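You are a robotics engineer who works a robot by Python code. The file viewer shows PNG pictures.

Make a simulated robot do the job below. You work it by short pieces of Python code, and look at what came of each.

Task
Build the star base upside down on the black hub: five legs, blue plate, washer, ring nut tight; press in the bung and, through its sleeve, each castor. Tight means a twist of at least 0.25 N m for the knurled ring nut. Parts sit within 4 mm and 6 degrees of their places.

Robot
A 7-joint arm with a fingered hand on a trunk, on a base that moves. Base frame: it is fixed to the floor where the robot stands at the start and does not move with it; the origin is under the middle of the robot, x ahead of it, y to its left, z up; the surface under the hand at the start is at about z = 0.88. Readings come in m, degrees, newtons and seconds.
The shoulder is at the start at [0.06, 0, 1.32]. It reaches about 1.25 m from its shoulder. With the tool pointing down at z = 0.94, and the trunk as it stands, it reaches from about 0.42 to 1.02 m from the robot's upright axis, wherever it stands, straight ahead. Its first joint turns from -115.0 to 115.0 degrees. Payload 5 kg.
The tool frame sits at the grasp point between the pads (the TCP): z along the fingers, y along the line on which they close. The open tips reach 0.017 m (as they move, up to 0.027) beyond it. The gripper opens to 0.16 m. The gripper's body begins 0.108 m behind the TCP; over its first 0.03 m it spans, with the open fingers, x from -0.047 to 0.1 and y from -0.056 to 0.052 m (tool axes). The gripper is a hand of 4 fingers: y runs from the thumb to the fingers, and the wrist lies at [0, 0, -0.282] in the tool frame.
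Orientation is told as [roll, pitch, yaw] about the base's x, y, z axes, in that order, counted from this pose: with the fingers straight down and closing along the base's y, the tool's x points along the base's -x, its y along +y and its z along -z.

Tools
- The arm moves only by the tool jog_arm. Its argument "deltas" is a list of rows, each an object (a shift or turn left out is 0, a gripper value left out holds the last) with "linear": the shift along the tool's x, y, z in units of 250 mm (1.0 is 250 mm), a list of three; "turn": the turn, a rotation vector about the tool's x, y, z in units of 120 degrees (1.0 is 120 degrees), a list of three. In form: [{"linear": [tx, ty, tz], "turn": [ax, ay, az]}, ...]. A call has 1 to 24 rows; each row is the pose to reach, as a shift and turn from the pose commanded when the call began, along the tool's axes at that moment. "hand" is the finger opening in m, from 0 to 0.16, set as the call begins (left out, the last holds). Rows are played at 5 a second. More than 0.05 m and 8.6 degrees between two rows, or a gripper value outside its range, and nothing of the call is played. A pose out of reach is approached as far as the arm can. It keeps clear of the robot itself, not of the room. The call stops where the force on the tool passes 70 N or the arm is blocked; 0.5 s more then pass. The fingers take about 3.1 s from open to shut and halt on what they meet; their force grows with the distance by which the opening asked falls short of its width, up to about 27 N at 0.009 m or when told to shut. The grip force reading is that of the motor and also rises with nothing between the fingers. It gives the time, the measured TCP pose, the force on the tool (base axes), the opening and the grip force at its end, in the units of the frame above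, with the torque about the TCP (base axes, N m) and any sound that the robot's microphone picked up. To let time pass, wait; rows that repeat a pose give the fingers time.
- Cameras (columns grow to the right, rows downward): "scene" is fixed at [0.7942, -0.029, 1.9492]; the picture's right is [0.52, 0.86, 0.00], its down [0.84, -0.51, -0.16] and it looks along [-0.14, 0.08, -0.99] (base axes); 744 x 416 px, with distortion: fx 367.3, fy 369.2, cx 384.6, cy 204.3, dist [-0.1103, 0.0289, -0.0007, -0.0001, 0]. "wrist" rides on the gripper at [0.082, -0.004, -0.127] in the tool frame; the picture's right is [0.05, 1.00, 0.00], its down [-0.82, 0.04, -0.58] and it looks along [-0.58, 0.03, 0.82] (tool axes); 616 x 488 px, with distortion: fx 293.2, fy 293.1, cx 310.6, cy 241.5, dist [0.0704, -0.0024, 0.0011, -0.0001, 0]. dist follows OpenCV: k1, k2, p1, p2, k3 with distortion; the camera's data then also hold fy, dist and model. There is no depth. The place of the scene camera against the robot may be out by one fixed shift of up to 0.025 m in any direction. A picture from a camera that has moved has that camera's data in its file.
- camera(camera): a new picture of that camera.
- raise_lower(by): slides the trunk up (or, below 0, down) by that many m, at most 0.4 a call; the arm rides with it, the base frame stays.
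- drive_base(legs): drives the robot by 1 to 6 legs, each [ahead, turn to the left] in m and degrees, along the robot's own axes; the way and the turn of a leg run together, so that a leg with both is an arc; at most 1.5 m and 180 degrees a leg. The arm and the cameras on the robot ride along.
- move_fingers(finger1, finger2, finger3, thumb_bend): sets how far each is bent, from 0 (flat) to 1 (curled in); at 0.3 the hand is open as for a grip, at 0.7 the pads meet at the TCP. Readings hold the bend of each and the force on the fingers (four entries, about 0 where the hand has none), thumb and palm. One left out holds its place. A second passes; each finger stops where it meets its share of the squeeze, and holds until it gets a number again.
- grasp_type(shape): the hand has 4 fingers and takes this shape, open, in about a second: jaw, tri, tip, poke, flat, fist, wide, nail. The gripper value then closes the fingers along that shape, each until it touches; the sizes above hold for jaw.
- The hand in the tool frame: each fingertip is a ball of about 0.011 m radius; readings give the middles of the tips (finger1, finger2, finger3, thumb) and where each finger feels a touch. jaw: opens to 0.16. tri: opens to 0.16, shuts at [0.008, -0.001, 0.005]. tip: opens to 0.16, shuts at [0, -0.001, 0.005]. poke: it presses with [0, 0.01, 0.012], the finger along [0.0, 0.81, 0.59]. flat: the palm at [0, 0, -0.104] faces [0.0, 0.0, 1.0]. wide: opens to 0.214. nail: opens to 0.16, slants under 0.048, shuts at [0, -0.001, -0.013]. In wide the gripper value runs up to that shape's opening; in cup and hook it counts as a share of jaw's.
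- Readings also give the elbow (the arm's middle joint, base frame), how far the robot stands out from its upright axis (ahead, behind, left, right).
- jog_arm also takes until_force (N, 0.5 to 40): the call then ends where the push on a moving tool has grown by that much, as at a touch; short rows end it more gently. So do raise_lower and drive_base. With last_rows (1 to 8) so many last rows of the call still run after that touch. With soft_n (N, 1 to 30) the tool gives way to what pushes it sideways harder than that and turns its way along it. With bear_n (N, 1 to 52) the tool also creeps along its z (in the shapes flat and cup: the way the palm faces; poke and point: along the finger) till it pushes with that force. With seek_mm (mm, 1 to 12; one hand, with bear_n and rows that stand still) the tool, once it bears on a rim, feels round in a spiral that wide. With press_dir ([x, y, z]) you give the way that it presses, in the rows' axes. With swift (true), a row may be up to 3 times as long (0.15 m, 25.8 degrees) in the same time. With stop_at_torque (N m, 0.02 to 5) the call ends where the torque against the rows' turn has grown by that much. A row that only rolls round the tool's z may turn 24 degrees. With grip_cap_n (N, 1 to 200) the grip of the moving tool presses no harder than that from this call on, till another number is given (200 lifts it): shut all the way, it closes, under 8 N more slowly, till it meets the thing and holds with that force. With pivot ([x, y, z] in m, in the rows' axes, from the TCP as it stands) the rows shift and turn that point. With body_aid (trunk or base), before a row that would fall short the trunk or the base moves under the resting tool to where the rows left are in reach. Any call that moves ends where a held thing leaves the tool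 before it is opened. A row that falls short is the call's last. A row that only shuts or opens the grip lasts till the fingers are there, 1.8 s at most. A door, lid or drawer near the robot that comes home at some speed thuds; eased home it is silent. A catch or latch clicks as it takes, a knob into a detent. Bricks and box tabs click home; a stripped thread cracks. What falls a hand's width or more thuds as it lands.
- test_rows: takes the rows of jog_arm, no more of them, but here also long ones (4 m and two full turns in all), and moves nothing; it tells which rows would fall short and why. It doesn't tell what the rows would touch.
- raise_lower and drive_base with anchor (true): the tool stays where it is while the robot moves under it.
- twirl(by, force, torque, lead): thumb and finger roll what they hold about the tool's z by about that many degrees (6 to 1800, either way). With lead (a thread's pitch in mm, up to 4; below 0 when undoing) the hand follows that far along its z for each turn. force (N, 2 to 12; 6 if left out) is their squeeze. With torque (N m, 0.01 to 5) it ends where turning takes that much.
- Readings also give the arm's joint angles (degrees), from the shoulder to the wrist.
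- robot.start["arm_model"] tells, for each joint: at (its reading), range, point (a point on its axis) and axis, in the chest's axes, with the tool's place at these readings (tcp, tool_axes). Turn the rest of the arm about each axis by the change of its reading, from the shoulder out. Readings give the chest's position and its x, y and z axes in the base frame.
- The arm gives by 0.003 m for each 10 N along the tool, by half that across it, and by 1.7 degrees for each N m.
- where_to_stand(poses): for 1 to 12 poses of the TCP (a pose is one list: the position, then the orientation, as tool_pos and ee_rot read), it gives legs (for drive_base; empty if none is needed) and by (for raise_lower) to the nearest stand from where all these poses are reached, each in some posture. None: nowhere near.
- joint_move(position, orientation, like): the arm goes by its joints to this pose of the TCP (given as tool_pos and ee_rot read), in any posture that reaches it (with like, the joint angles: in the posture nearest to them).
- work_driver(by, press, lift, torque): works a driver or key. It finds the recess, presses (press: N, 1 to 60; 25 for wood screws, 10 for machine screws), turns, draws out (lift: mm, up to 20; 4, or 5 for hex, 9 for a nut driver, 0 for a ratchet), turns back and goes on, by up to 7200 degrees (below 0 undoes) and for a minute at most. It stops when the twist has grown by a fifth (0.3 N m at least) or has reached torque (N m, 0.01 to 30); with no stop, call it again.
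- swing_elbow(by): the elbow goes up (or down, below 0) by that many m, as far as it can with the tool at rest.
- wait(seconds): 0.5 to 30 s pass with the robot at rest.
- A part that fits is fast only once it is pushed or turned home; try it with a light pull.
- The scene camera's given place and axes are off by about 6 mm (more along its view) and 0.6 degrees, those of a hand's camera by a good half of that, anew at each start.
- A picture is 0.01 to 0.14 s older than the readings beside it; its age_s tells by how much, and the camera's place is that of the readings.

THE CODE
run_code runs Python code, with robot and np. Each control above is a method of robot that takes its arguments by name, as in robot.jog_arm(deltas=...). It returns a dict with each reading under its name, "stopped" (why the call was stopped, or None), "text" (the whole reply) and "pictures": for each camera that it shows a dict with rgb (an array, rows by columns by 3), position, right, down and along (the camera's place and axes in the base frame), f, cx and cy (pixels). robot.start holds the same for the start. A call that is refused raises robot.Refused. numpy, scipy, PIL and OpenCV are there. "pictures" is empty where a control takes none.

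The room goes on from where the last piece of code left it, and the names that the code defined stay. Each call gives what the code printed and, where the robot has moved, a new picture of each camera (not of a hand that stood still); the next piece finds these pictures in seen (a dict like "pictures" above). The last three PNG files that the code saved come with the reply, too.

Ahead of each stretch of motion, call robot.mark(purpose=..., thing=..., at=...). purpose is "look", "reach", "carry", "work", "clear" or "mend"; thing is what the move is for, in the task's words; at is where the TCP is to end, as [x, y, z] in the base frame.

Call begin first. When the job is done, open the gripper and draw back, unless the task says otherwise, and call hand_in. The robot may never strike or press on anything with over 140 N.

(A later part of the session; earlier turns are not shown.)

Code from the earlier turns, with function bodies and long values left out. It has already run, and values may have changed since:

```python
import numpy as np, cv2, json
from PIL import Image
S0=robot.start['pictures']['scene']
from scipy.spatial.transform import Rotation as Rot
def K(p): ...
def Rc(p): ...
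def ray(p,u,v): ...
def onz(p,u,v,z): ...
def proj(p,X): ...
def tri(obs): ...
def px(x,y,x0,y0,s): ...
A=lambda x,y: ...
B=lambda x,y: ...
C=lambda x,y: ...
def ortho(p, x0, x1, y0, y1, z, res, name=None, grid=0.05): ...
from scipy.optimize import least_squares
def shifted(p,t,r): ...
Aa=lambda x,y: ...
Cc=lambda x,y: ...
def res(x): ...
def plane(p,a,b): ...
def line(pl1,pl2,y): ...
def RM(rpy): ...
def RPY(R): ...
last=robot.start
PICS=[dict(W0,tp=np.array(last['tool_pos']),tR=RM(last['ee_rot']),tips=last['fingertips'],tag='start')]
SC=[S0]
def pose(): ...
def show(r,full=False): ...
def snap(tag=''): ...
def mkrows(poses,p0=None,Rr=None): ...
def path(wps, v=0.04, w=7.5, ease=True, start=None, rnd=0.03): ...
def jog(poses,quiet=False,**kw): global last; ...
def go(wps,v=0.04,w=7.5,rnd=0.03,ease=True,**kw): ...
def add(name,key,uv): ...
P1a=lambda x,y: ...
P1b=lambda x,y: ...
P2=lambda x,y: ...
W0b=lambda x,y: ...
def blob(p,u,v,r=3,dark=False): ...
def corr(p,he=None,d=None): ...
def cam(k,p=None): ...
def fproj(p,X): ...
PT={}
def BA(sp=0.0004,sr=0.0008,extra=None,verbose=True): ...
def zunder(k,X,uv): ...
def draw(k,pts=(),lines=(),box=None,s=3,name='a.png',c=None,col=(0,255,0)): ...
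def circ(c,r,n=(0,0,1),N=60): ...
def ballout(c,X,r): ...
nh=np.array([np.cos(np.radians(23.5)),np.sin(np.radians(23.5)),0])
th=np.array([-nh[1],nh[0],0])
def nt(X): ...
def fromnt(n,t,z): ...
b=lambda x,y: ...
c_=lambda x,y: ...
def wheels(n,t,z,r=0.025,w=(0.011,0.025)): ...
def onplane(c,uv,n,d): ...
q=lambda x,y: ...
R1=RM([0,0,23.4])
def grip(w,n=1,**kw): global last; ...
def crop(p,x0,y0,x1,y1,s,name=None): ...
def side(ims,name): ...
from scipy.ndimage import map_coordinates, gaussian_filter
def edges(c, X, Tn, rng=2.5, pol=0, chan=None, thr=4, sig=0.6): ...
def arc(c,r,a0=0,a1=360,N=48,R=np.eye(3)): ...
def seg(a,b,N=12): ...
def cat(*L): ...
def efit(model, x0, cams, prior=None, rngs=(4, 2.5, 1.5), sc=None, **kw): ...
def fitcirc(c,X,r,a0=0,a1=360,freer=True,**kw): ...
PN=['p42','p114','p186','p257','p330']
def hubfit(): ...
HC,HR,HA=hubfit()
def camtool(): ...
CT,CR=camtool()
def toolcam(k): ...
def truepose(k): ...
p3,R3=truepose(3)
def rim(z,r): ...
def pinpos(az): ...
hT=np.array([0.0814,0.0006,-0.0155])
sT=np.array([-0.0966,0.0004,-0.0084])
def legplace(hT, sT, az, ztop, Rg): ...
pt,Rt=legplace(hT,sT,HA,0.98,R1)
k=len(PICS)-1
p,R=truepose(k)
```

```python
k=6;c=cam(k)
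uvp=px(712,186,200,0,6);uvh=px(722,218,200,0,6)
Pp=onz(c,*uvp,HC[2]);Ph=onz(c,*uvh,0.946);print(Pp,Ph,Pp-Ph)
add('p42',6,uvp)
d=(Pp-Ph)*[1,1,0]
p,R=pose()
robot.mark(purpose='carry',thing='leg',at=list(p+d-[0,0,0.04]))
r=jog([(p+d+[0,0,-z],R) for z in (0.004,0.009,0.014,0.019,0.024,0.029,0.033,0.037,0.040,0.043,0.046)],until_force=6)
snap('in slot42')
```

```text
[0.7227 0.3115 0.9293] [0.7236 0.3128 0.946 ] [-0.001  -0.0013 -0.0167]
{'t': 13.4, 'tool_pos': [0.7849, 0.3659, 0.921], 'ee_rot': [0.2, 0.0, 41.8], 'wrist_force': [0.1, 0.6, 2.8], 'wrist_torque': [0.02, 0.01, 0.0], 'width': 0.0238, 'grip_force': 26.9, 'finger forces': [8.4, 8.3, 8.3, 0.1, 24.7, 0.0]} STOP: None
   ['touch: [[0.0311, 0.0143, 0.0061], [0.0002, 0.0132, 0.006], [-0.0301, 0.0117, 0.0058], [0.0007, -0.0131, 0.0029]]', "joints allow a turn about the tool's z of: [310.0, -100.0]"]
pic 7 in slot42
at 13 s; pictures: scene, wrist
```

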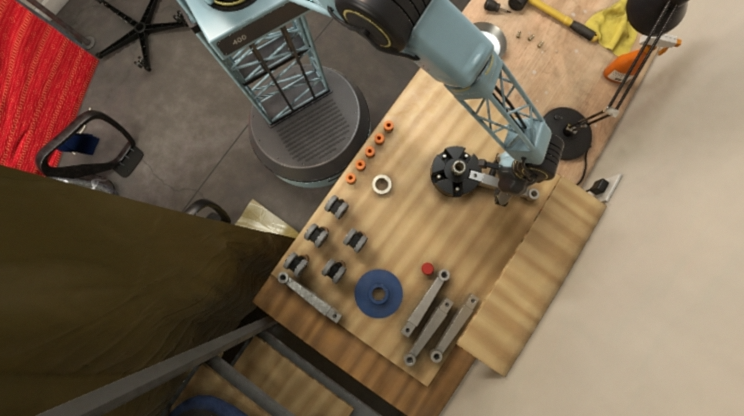

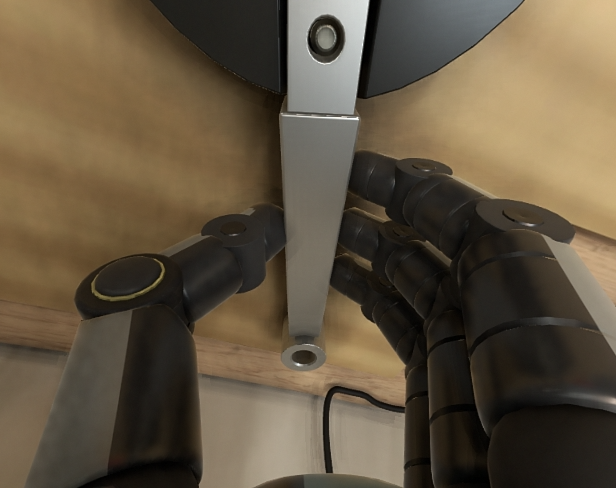

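```python
for k in (2,3,5):
    c=toolcam(k)
    pts={2:[((470,171),0.0425),((563,224),0.044),((183,227),0.0135),((74,290),0.018)],3:[((450,169),0.0425),((555,225),0.044),((99,288),0.018)],5:[((424,165),0.0425),((523,217),0.044),((231,228),0.0135),((127,279),0.018)]}[k]
    print(k,[onplane(c,uv,np.array([1.,0,0]),x) for uv,x in pts])
cS=cam('S')
for nm,uv,z in [('L2h',A(448,695),0.936),('L2s',A(137,465),0.929),('L3h',A(884,780),0.936),('L4s',A(899,959),0.929),('plate',A(712,565),0.912),('nut',B(371,567),0.915),('bung',A(1005,412),0.92),
  ('C1',A(460,38),0.962),('C2',A(573,241),0.962),('C3',A(338,212),0.962),('C4',A(443,424),0.962),('C5',A(216,385),0.962)]+[('S%d'%i,B(*q),0.92) for i,q in enumerate([(411,211),(353,289),(298,367),(240,446),(183,526)])]:
    X=onz(cS,*uv,z);PT.setdefault(nm,X);print(nm,X,nt(X))
for k in (2,3):
    for z in (0.912,0.916,0.92):
        print(k,z,fitcirc(cam(k),np.array([*PT['nut'][:2],z]),0.029,rngs=(10,5,2),pol=0))
```

```text
2 [array([ 0.0425,  0.0597, -0.0171]), array([ 0.044 ,  0.0651, -0.0582]), array([ 0.0135, -0.0548, -0.0209]), array([ 0.018 , -0.0692, -0.0634])]
3 [array([ 0.0425,  0.0526, -0.0156]), array([ 0.044 ,  0.0626, -0.0589]), array([ 0.018 , -0.0631, -0.0624])]
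5 [array([ 0.0425,  0.0436, -0.0122]), array([ 0.044 ,  0.0567, -0.0552]), array([ 0.0135, -0.035 , -0.0201]), array([ 0.018 , -0.0575, -0.0583])]
L2h [ 0.8469 -0.2234  0.936 ] [ 0.6876 -0.5426  0.936 ]
L2s [ 0.6847 -0.296   0.929 ] [ 0.5099 -0.5444  0.929 ]
L3h [ 0.9803 -0.0757  0.936 ] [ 0.8688 -0.4603  0.936 ]
L4s [ 1.0521 -0.1116  0.929 ] [ 0.9203 -0.5219  0.929 ]
plate [ 0.8607 -0.0934  0.912 ] [ 0.7521 -0.4288  0.912 ]
nut [0.6027 0.0743 0.915 ] [ 0.5823 -0.1722  0.915 ]
bung [0.8719 0.0584 0.92  ] [ 0.8229 -0.2941  0.92  ]
C1 [ 0.5988 -0.0668  0.962 ] [ 0.5225 -0.3     0.962 ]
C2 [ 0.7042 -0.0697  0.962 ] [ 0.618  -0.3447  0.962 ]
C3 [ 0.638  -0.1536  0.962 ] [ 0.5239 -0.3953  0.962 ]
C4 [ 0.7435 -0.1605  0.962 ] [ 0.6178 -0.4437  0.962 ]
C5 [ 0.6762 -0.2392  0.962 ] [ 0.5247 -0.489   0.962 ]
S0 [0.4618 0.1832 0.92  ] [ 0.4966 -0.0161  0.92  ]
S1 [0.4812 0.1381 0.92  ] [ 0.4963 -0.0652  0.92  ]
S2 [0.5009 0.095  0.92  ] [ 0.4972 -0.1127  0.92  ]
S3 [0.52   0.0509 0.92  ] [ 0.4971 -0.1607  0.92  ]
S4 [0.5395 0.0074 0.92  ] [ 0.4977 -0.2083  0.92  ]
2 0.912 (array([0.6009, 0.0753, 0.912 ]), np.float64(0.027803573722016448), 0.11428956943569432, [43])
2 0.916 (array([0.6015, 0.0736, 0.916 ]), np.float64(0.02738971552417416), 0.11177385786121832, [43])
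2 0.92 (array([0.6021, 0.0719, 0.92  ]), np.float64(0.026972090620754247), 0.11178000302726485, [43])
3 0.912 (array([0.6011, 0.0748, 0.912 ]), np.float64(0.027545093969876512), 0.015203438900900368, [18])
3 0.916 (array([0.6025, 0.0715, 0.916 ]), np.float64(0.026732138313224633), 0.05089444755337017, [18])
3 0.92 (array([0.6007, 0.0729, 0.92  ]), np.float64(0.031210637034978003), 0.160484659898521, [11])
at 13 s; pictures: none, as the robot has not moved
```

```python
ks=[0,1,2,3,5]
cams=[cam(k) for k in ks]
m=lambda x,i:cat(arc(x[:3],x[3]),arc(x[:3],x[4]))
x,e,n=efit(m,[0.601,0.075,0.912,0.0275,0.0185],cams,rngs=(4,2.5,1.5),chan=(0,0,1));print(x,e,n)
NUT=x
L=[circ(x[:3],x[3]),circ(x[:3],x[4]),circ([x[0],x[1],0.9],x[3]+0.001),circ([*(HC[:2]+0.232*np.array([np.cos(np.radians(HA+216)),np.sin(np.radians(HA+216))])),0.9],0.0153)]
side([draw(3,lines=L,box=(496,0,616,150),s=6,name=None),draw(2,lines=L,box=(400,0,540,150),s=6,name=None)],'a.png')
side([crop(PICS[3],496,0,616,150,6),crop(PICS[2],400,0,540,150,6)],'b.png')
```

```text
[0.6009 0.075  0.912  0.0278 0.0193] 0.2685560010268797 [44, 36, 81, 34, 35]
at 13 s; pictures: a.png, b.png
```

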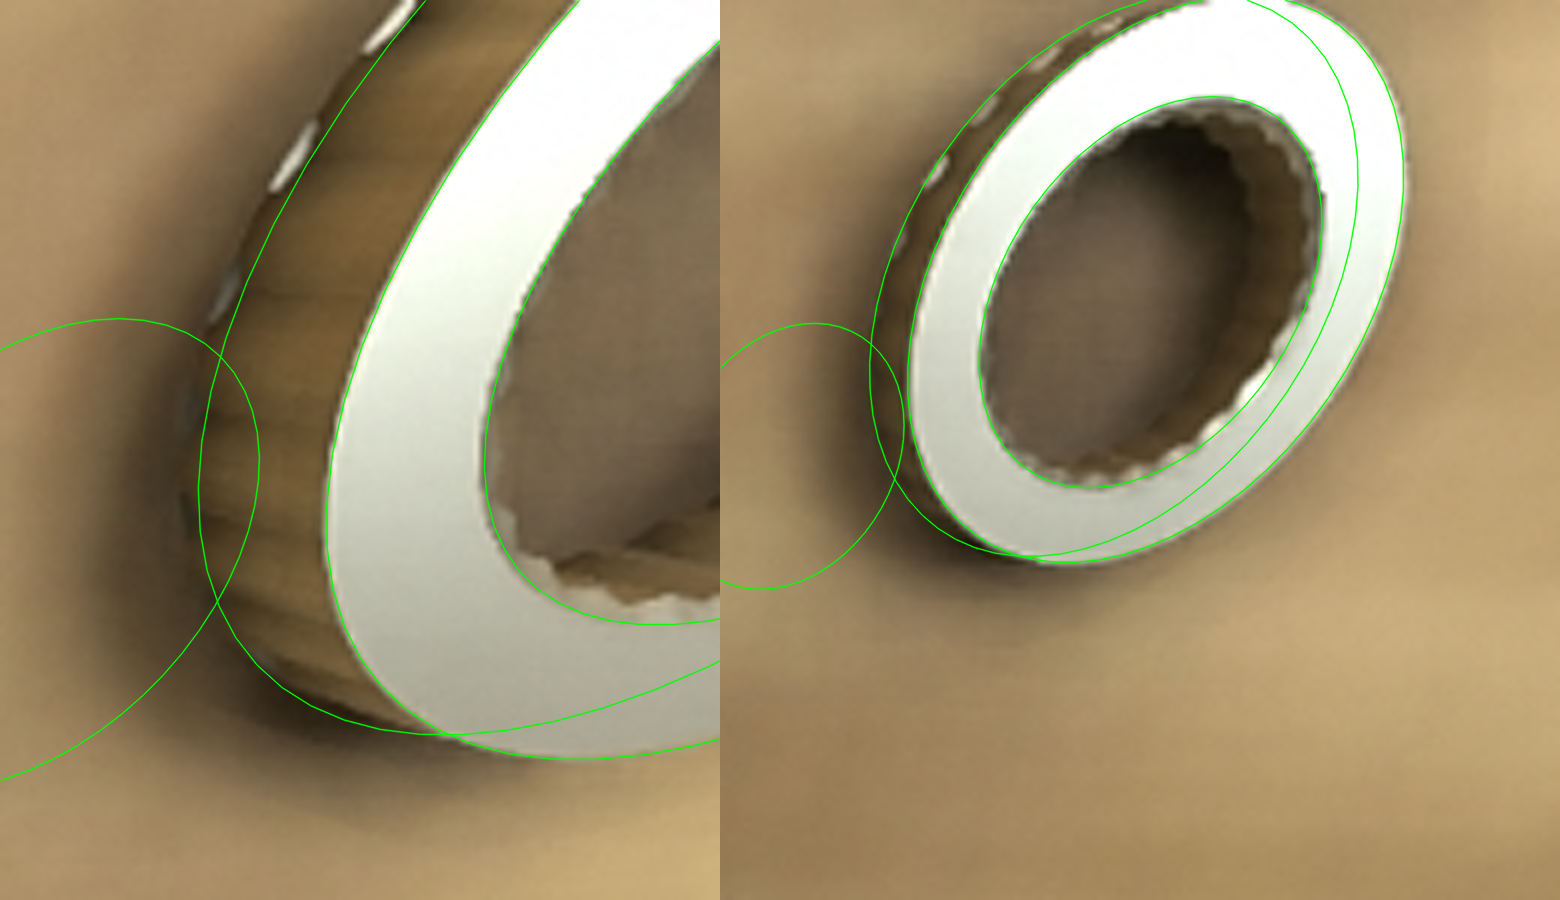

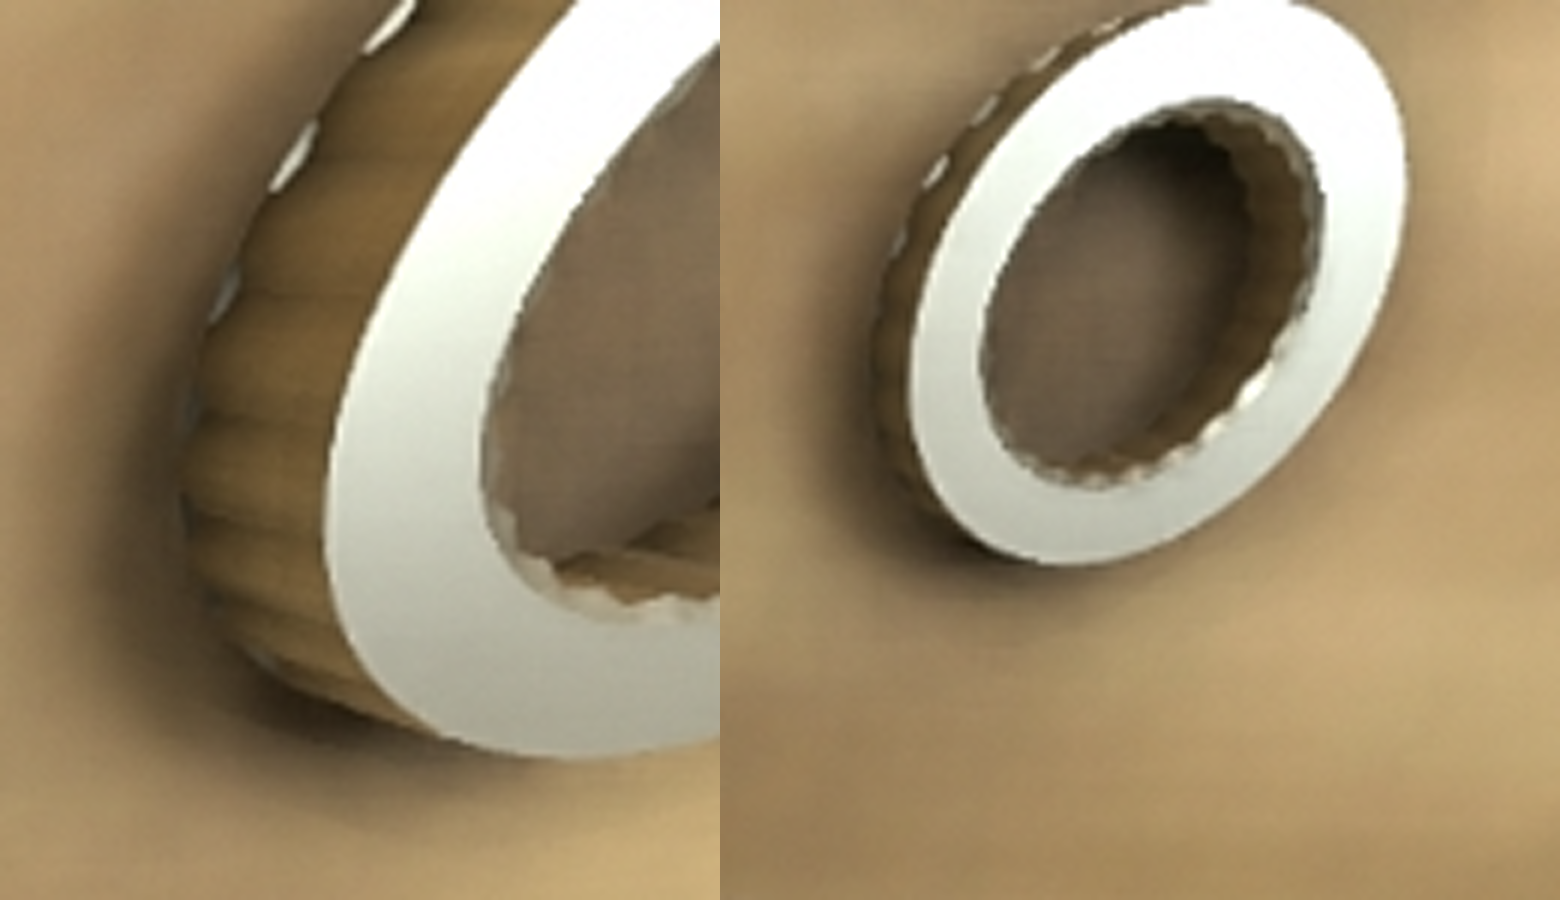

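```python
CMD=[np.array(last['tool_pos']),RM(last['ee_rot'])]
def meas(): return np.array(last['tool_pos']),RM(last['ee_rot'])
def pose(): return CMD[0].copy(),CMD[1].copy()
def blend(g=0.35):
    p,R=meas(); CMD[0]=CMD[0]+g*(p-CMD[0]); CMD[1]=CMD[1]@Rot.from_rotvec(g*Rot.from_matrix(CMD[1].T@R).as_rotvec()).as_matrix()
def resync(): CMD[0],CMD[1]=meas()
def jog(poses,quiet=False,**kw):
    global last
    r=robot.jog_arm(deltas=mkrows(poses),**kw); last=r
    CMD[0],CMD[1]=np.array(poses[-1][0],float),poses[-1][1]
    p,R=meas(); e=p-CMD[0]
    if r.get('stopped') or any(k in kw for k in('bear_n','soft_n','seek_mm')) : resync()
    elif np.linalg.norm(r['wrist_force'])<5.5: blend(0.35 if np.linalg.norm(e)<0.003 else 1)
    if not quiet: show(r); print('   err mm',np.round(e*1000,1))
    return r
def show(r,full=False):
    ks=['t','tool_pos','ee_rot','wrist_force','wrist_torque','width','grip_force','finger forces']
    print(' '.join('%s=%s'%(k,r.get(k)) for k in ks),'STOP:',r.get('stopped'))
    ex=[l for l in r['text'].split('\n') if full or l.split(':')[0] not in ks+['shape','bend','fingertips','elbow','trunk travel left (down, up)','robot x, y, heading','stands out','chest position','chest axes']]
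    if ex: print('  ',ex)
LEGS={42:dict(pic=7)}
p,R=pose()
robot.mark(purpose='clear',thing='leg',at=list(p+[0,0,0.06]))
r=jog([(p,R),(p,R)],hand=0.042)
snap('released1')
g2=fromnt(0.6056,-0.5434,0.922)
robot.mark(purpose='reach',thing='leg',at=list(g2))
r=go([(p+[0,0,0.07],R),(fromnt(0.68,-0.15,1.06),RM([0,0,30])),(fromnt(0.6056,-0.5434,1.03),R1)],v=0.05*0.95,rnd=0.05)
snap('hover2')
```

```text
t=15.4 tool_pos=[0.785, 0.3662, 0.9209] ee_rot=[0.2, -0.1, 41.8] wrist_force=[0.0, -0.2, 0.2] wrist_torque=[-0.05, -0.01, -0.01] width=0.0432 grip_force=0.0 finger forces=[0.0, 0.1, 0.0, 0.1, 0.1, 0.1] STOP: None
   ['mean force: [-0.21, -0.1, 0.32]', 'joint angles: [-19.1, 63.5, 13.1, 73.9, -16.6, 44.4, -94.8]', "joints allow a turn about the tool's z of: [310.0, -100.0]"]
   err mm [ 0.1  0.3 -0.1]
pic 8 released1
t=19.3 tool_pos=[0.7705, -0.2565, 1.0282] ee_rot=[0.0, 0.2, 23.4] wrist_force=[0.3, -0.7, -0.4] wrist_torque=[-0.02, 0.02, 0.0] width=0.0432 grip_force=0.0 finger forces=[0.1, 0.1, 0.0, 0.0, 0.1, 0.0] STOP: None
   ['joint angles: [27.9, 49.7, 12.2, 87.0, -13.3, 45.0, -123.9]', "joints allow a turn about the tool's z of: [350.0, -80.0]"]
   err mm [-1.6  0.3 -1.8]
pic 9 hover2
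at 19 s; pictures: scene, wrist
```

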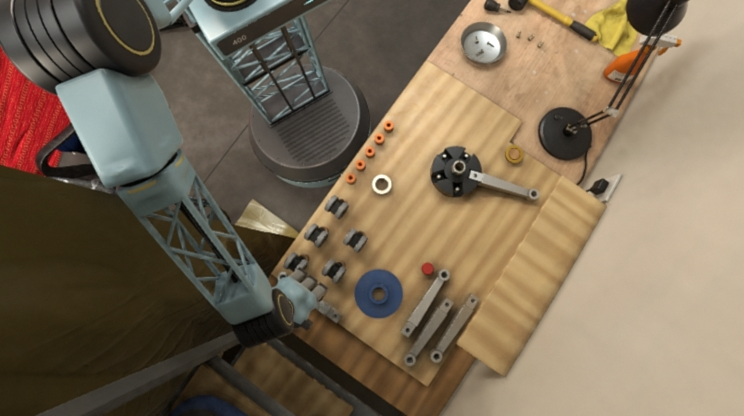

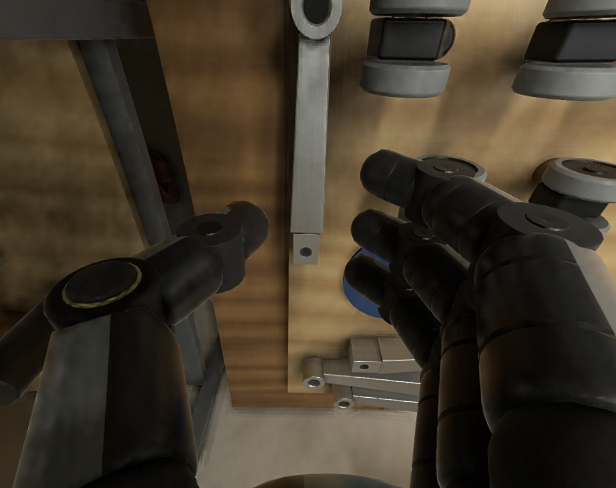

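```python
LL=0.178
def legmodel():
    L=[arc([0,0,0],0.0058,N=20),arc([LL,0,-0.007],0.0152,-120,120,20),arc([LL,0,-0.007],0.0083,N=16),seg([-0.0146,-0.009,0],[-0.0146,0.009,0],6)]
    for s in(-1,1): L+=[seg([-0.012,s*0.012,0],[0.019,s*0.012,0],8),seg([0.026,s*0.0142,-0.001],[0.155,s*0.0112,-0.0128],16)]
    return cat(*L)
LM=legmodel()
def leglines(P,R):
    L=[circ([0,0,0],0.0058),circ([LL,0,-0.007],0.0152),circ([LL,0,-0.007],0.0083),np.array([[0.022,0.012,0],[-0.0146,0.012,0],[-0.0146,-0.012,0],[0.022,-0.012,0]]),np.array([[0.165,0.011,-0.0137],[0.022,0.0143,-0.0005],[0.022,-0.0143,-0.0005],[0.165,-0.011,-0.0137]])]
    return [P+l@R.T for l in L]
def Rz(a): return Rot.from_euler('z',a,degrees=True).as_matrix()
def fitleg_flat(ks,h,s,z=0.9362,rngs=(3,2,1.5)):
    a0=np.arctan2(s[1]-h[1],s[0]-h[0])
    def m(x,i): R=Rz(np.degrees(x[2]));return np.array([x[0],x[1],z])+LM[0]@R.T,LM[1]@R.T
    x,e,n=efit(m,[h[0],h[1],a0],[cam(k) for k in ks],rngs=rngs,sc=[1e-3,1e-3,1e-2]);return np.array([x[0],x[1],z]),np.degrees(x[2]),e,n
h,a,e,n=fitleg_flat([9],PT['L2h'],PT['L2s']);print(h,nt(h),a,e,n)
L2=(h,a)
Ls=leglines(h,Rz(a))+wheels(0.5247,-0.489,0.956,w=(0.0105,0.0235))+wheels(0.6178,-0.4437,0.956,w=(0.0105,0.0235))
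draw(9,lines=Ls,box=(260,0,520,290),s=5)
crop(PICS[9],270,320,440,430,8,'b.png')
crop(PICS[8],200,0,450,170,6,'c.png');
```

```text
[ 0.8469 -0.2231  0.9362] [ 0.6877 -0.5423  0.9362] -156.265810853321 0.2706179088541643 [88]
at 19 s; pictures: a.png, b.png, c.png
```

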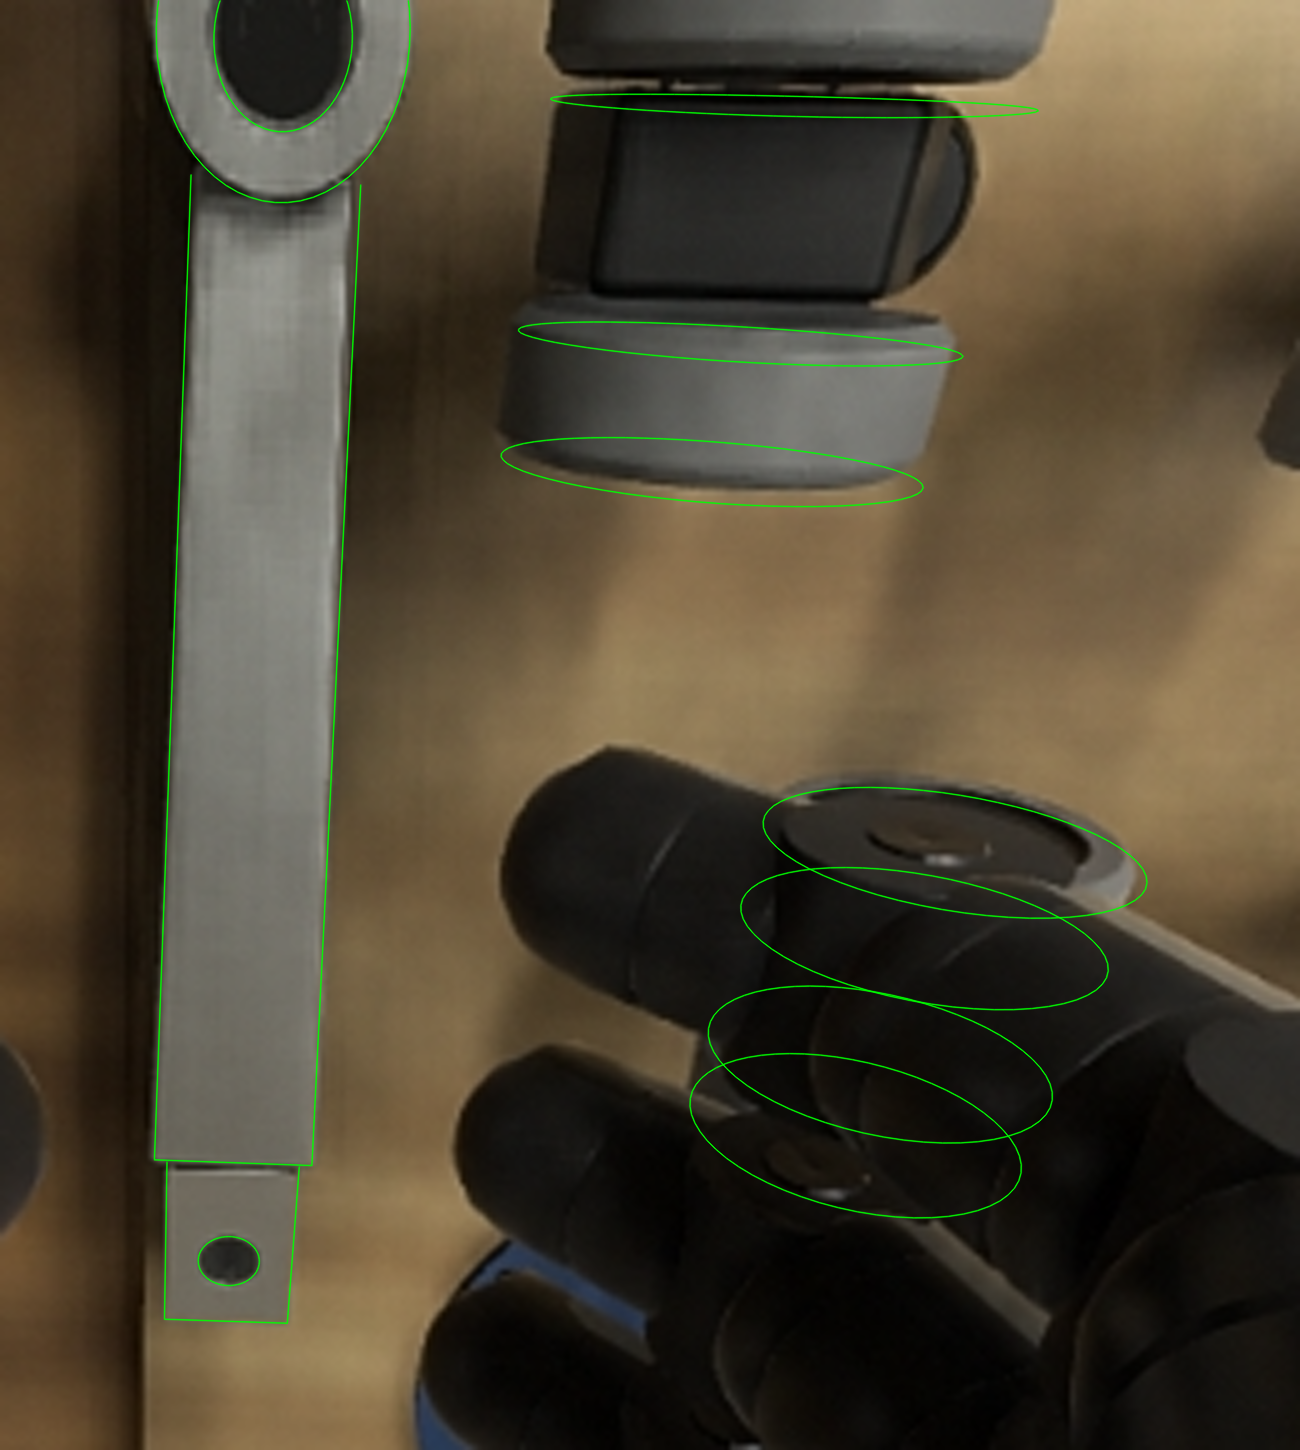

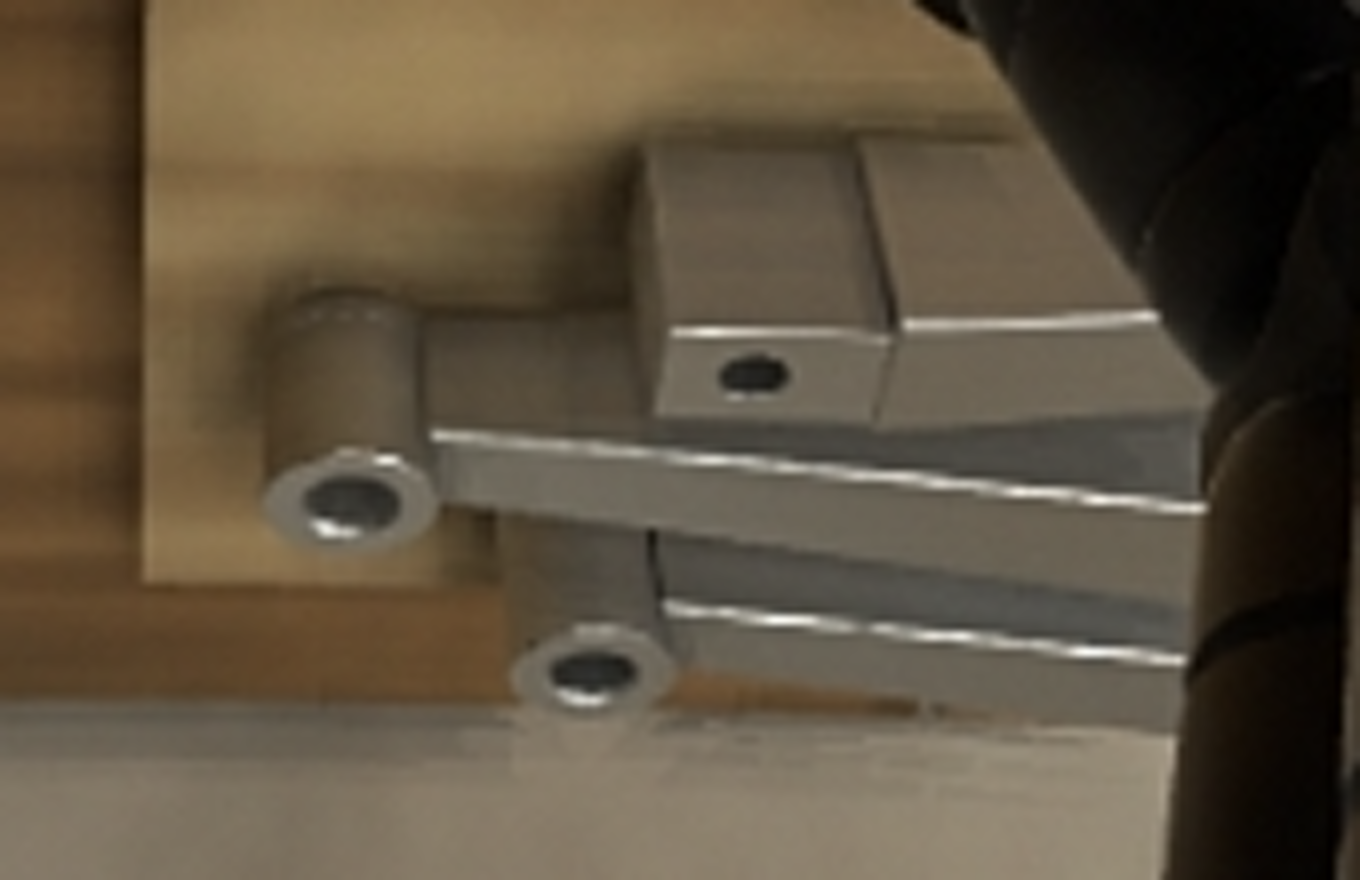

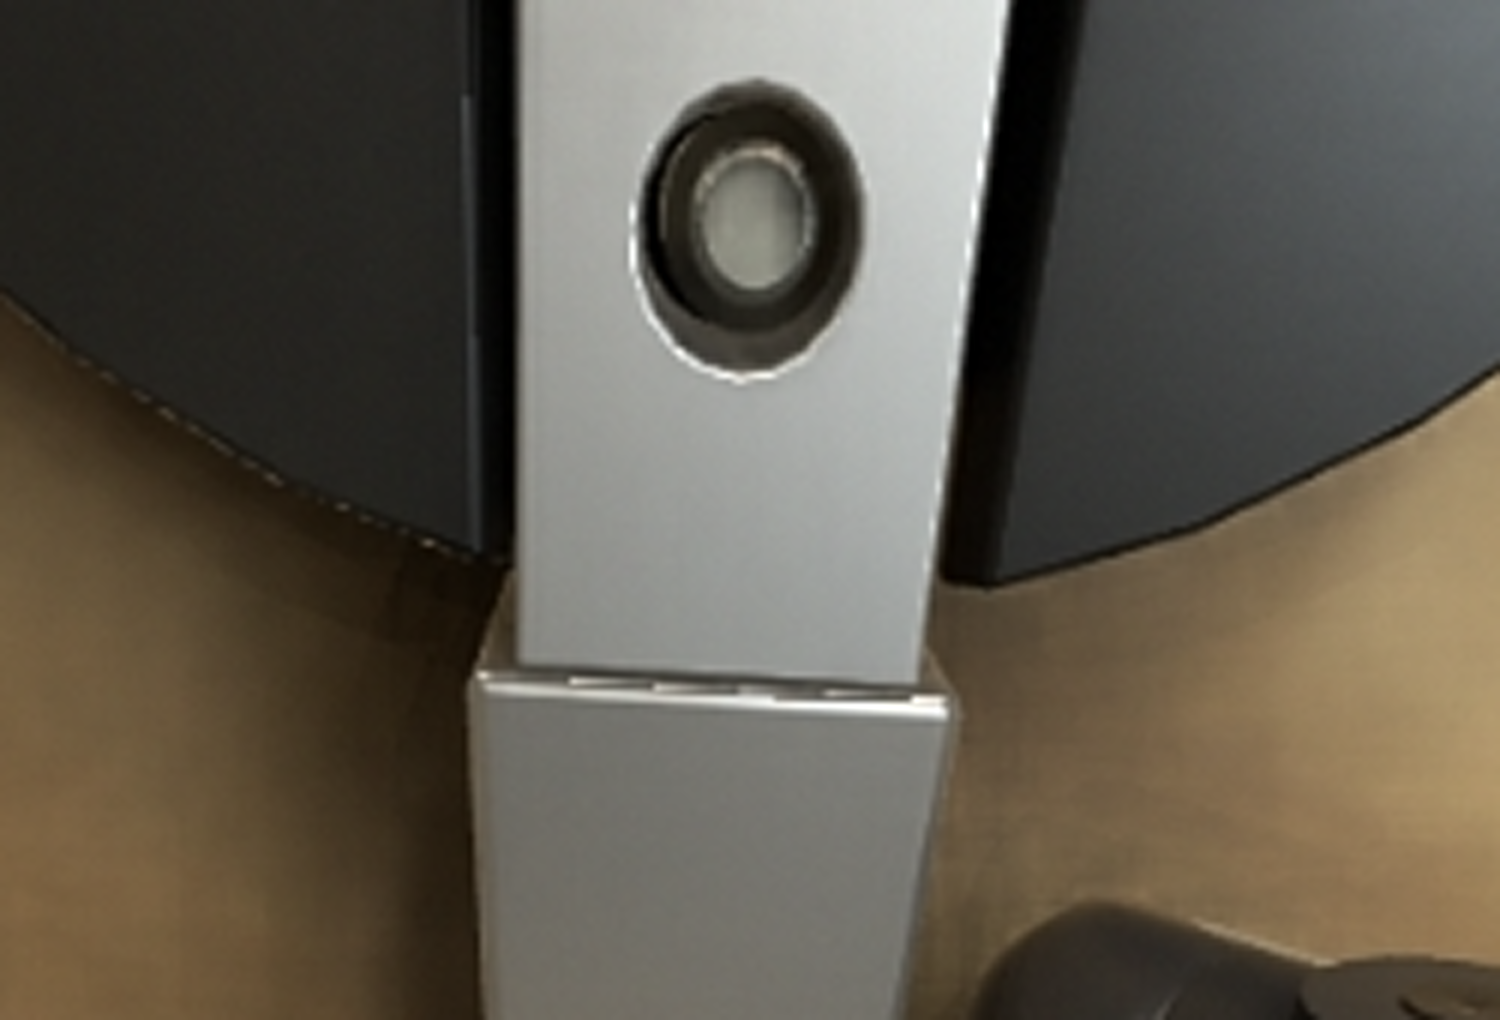

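```python
def Rax(ax,a): return Rot.from_rotvec(np.array(ax)/np.linalg.norm(ax)*a,degrees=True).as_matrix()
def grip(w,n=1,**kw):
    p,R=pose(); r=jog([(p,R)]*n,hand=w,**kw); print('   tips',r['fingertips']); return r
def campose_blend(k,g=0.35):
    p,R=truepose(k); CMD[0]=CMD[0]+g*(p-CMD[0]); CMD[1]=CMD[1]@Rot.from_rotvec(g*Rot.from_matrix(CMD[1].T@R).as_rotvec()).as_matrix()
print(truepose(9)[0],CMD[0]); campose_blend(9,0.5)
h,a=L2; d=Rz(a)[:,0]
R2=Rax(nh,4)@RM([0,0,a+180]); g2=h+d*0.080; g2[2]=0.922; g2-=th*0.001
robot.mark(purpose='reach',thing='leg',at=list(g2))
r=go([(g2+[0,0,0.06]-th*0.003,R2),(g2,R2)],v=0.03,hand=0.038)
snap('at leg2')
```

```text
[ 0.77   -0.2564  1.0312] [ 0.7715 -0.2567  1.0294]
t=20.5 tool_pos=[0.7728, -0.258, 0.9747] ee_rot=[3.6, 0.4, 23.4] wrist_force=[0.1, 0.3, -1.0] wrist_torque=[-0.01, 0.0, 0.0] width=0.0372 grip_force=0.0 finger forces=[0.1, 0.0, 0.0, 0.0, 0.0, 0.0] STOP: stopped in row 4: the arm was blocked; the commanded pose is now the measured one
   ['joint angles: [29.0, 55.5, 12.9, 83.5, -11.7, 45.1, -126.2]', "joints allow a turn about the tool's z of: [350.0, -70.0]", 'the forearm leant on something, up to 19 N', 'stops so far: 1', 'stopped in row 4: the arm was blocked; the commanded pose is now the measured one']
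   err mm [-1.2 -1.8 52.7]
pic 10 at leg2
at 20 s; pictures: scene, wrist
```

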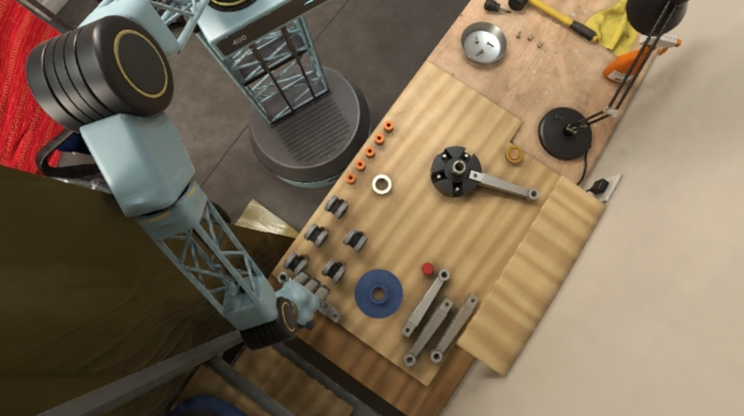

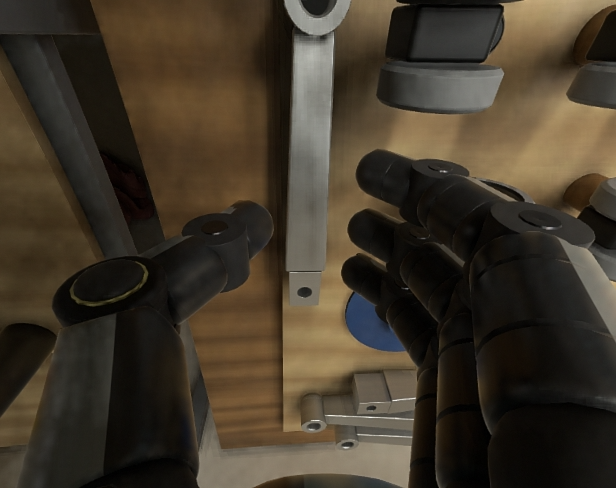

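```python
SC.append(seen['scene'])
print(last['text'])
def gam(a,g=0.55): return (255*(a/255.)**g).astype('uint8')
Image.fromarray(gam(crop(S0,0,0,420,416,3))).save('a.png')
Image.fromarray(gam(crop(SC[-1],0,0,420,416,3))).save('b.png')
Image.fromarray(gam(crop(PICS[10],0,0,310,488,2.5))).save('c.png')
cS=cam('S')
for uv in [(0,166),(100,190),(200,214),(296,238),(275,322),(150,372),(50,410)]:
    d=ray(cS,*uv);print(uv,np.degrees(np.arctan2(d[1],d[0])),np.hypot(d[0],d[1])/-d[2])
```

```text
t: 20.5
tool_pos: [0.7728, -0.258, 0.9747]
ee_rot: [3.6, 0.4, 23.4]
wrist_force: [0.1, 0.3, -1.0]
wrist_torque: [-0.01, 0.0, 0.0]
width: 0.0372
grip_force: 0.0
shape: jaw
bend: [0.6, 0.61, 0.6, 0.61]
finger forces: [0.1, 0.0, 0.0, 0.0, 0.0, 0.0]
fingertips: [[0.0295, 0.0293, 0.0074], [-0.0002, 0.029, 0.0057], [-0.03, 0.0292, 0.0069], [0.0, -0.0319, 0.0042]]
joint angles: [29.0, 55.5, 12.9, 83.5, -11.7, 45.1, -126.2]
elbow: [0.4467, -0.2023, 1.5689]
joints allow a turn about the tool's z of: [350.0, -70.0]
the forearm leant on something, up to 19 N
trunk travel left (down, up): [-0.674, 0.316]
robot x, y, heading: [-0.0018, 0.0015, 0.1]
stands out: [0.845, 0.31, 0.35, 0.35]
chest position: [0.0007, -0.0008, 1.3182]
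chest axes: [[1.0, 0.0, -0.0004], [0.0, 1.0, 0.0001], [0.0004, -0.0001, 1.0]]
stops so far: 1
stopped in row 4: the arm was blocked; the commanded pose is now the measured one
(0, 166) -134.47547473678063 1.23543939067302
(100, 190) -134.79468955604517 0.8716857405751058
(200, 214) -135.43524326795708 0.5419705134527676
(296, 238) -136.34294090720573 0.2552179869135347
(275, 322) -93.29930799475869 0.3376776824049334
(150, 372) -96.23694781722256 0.7148778662770301
(50, 410) -97.29797520235306 1.0290532376529318
at 20 s; pictures: a.png, b.png, c.png
```

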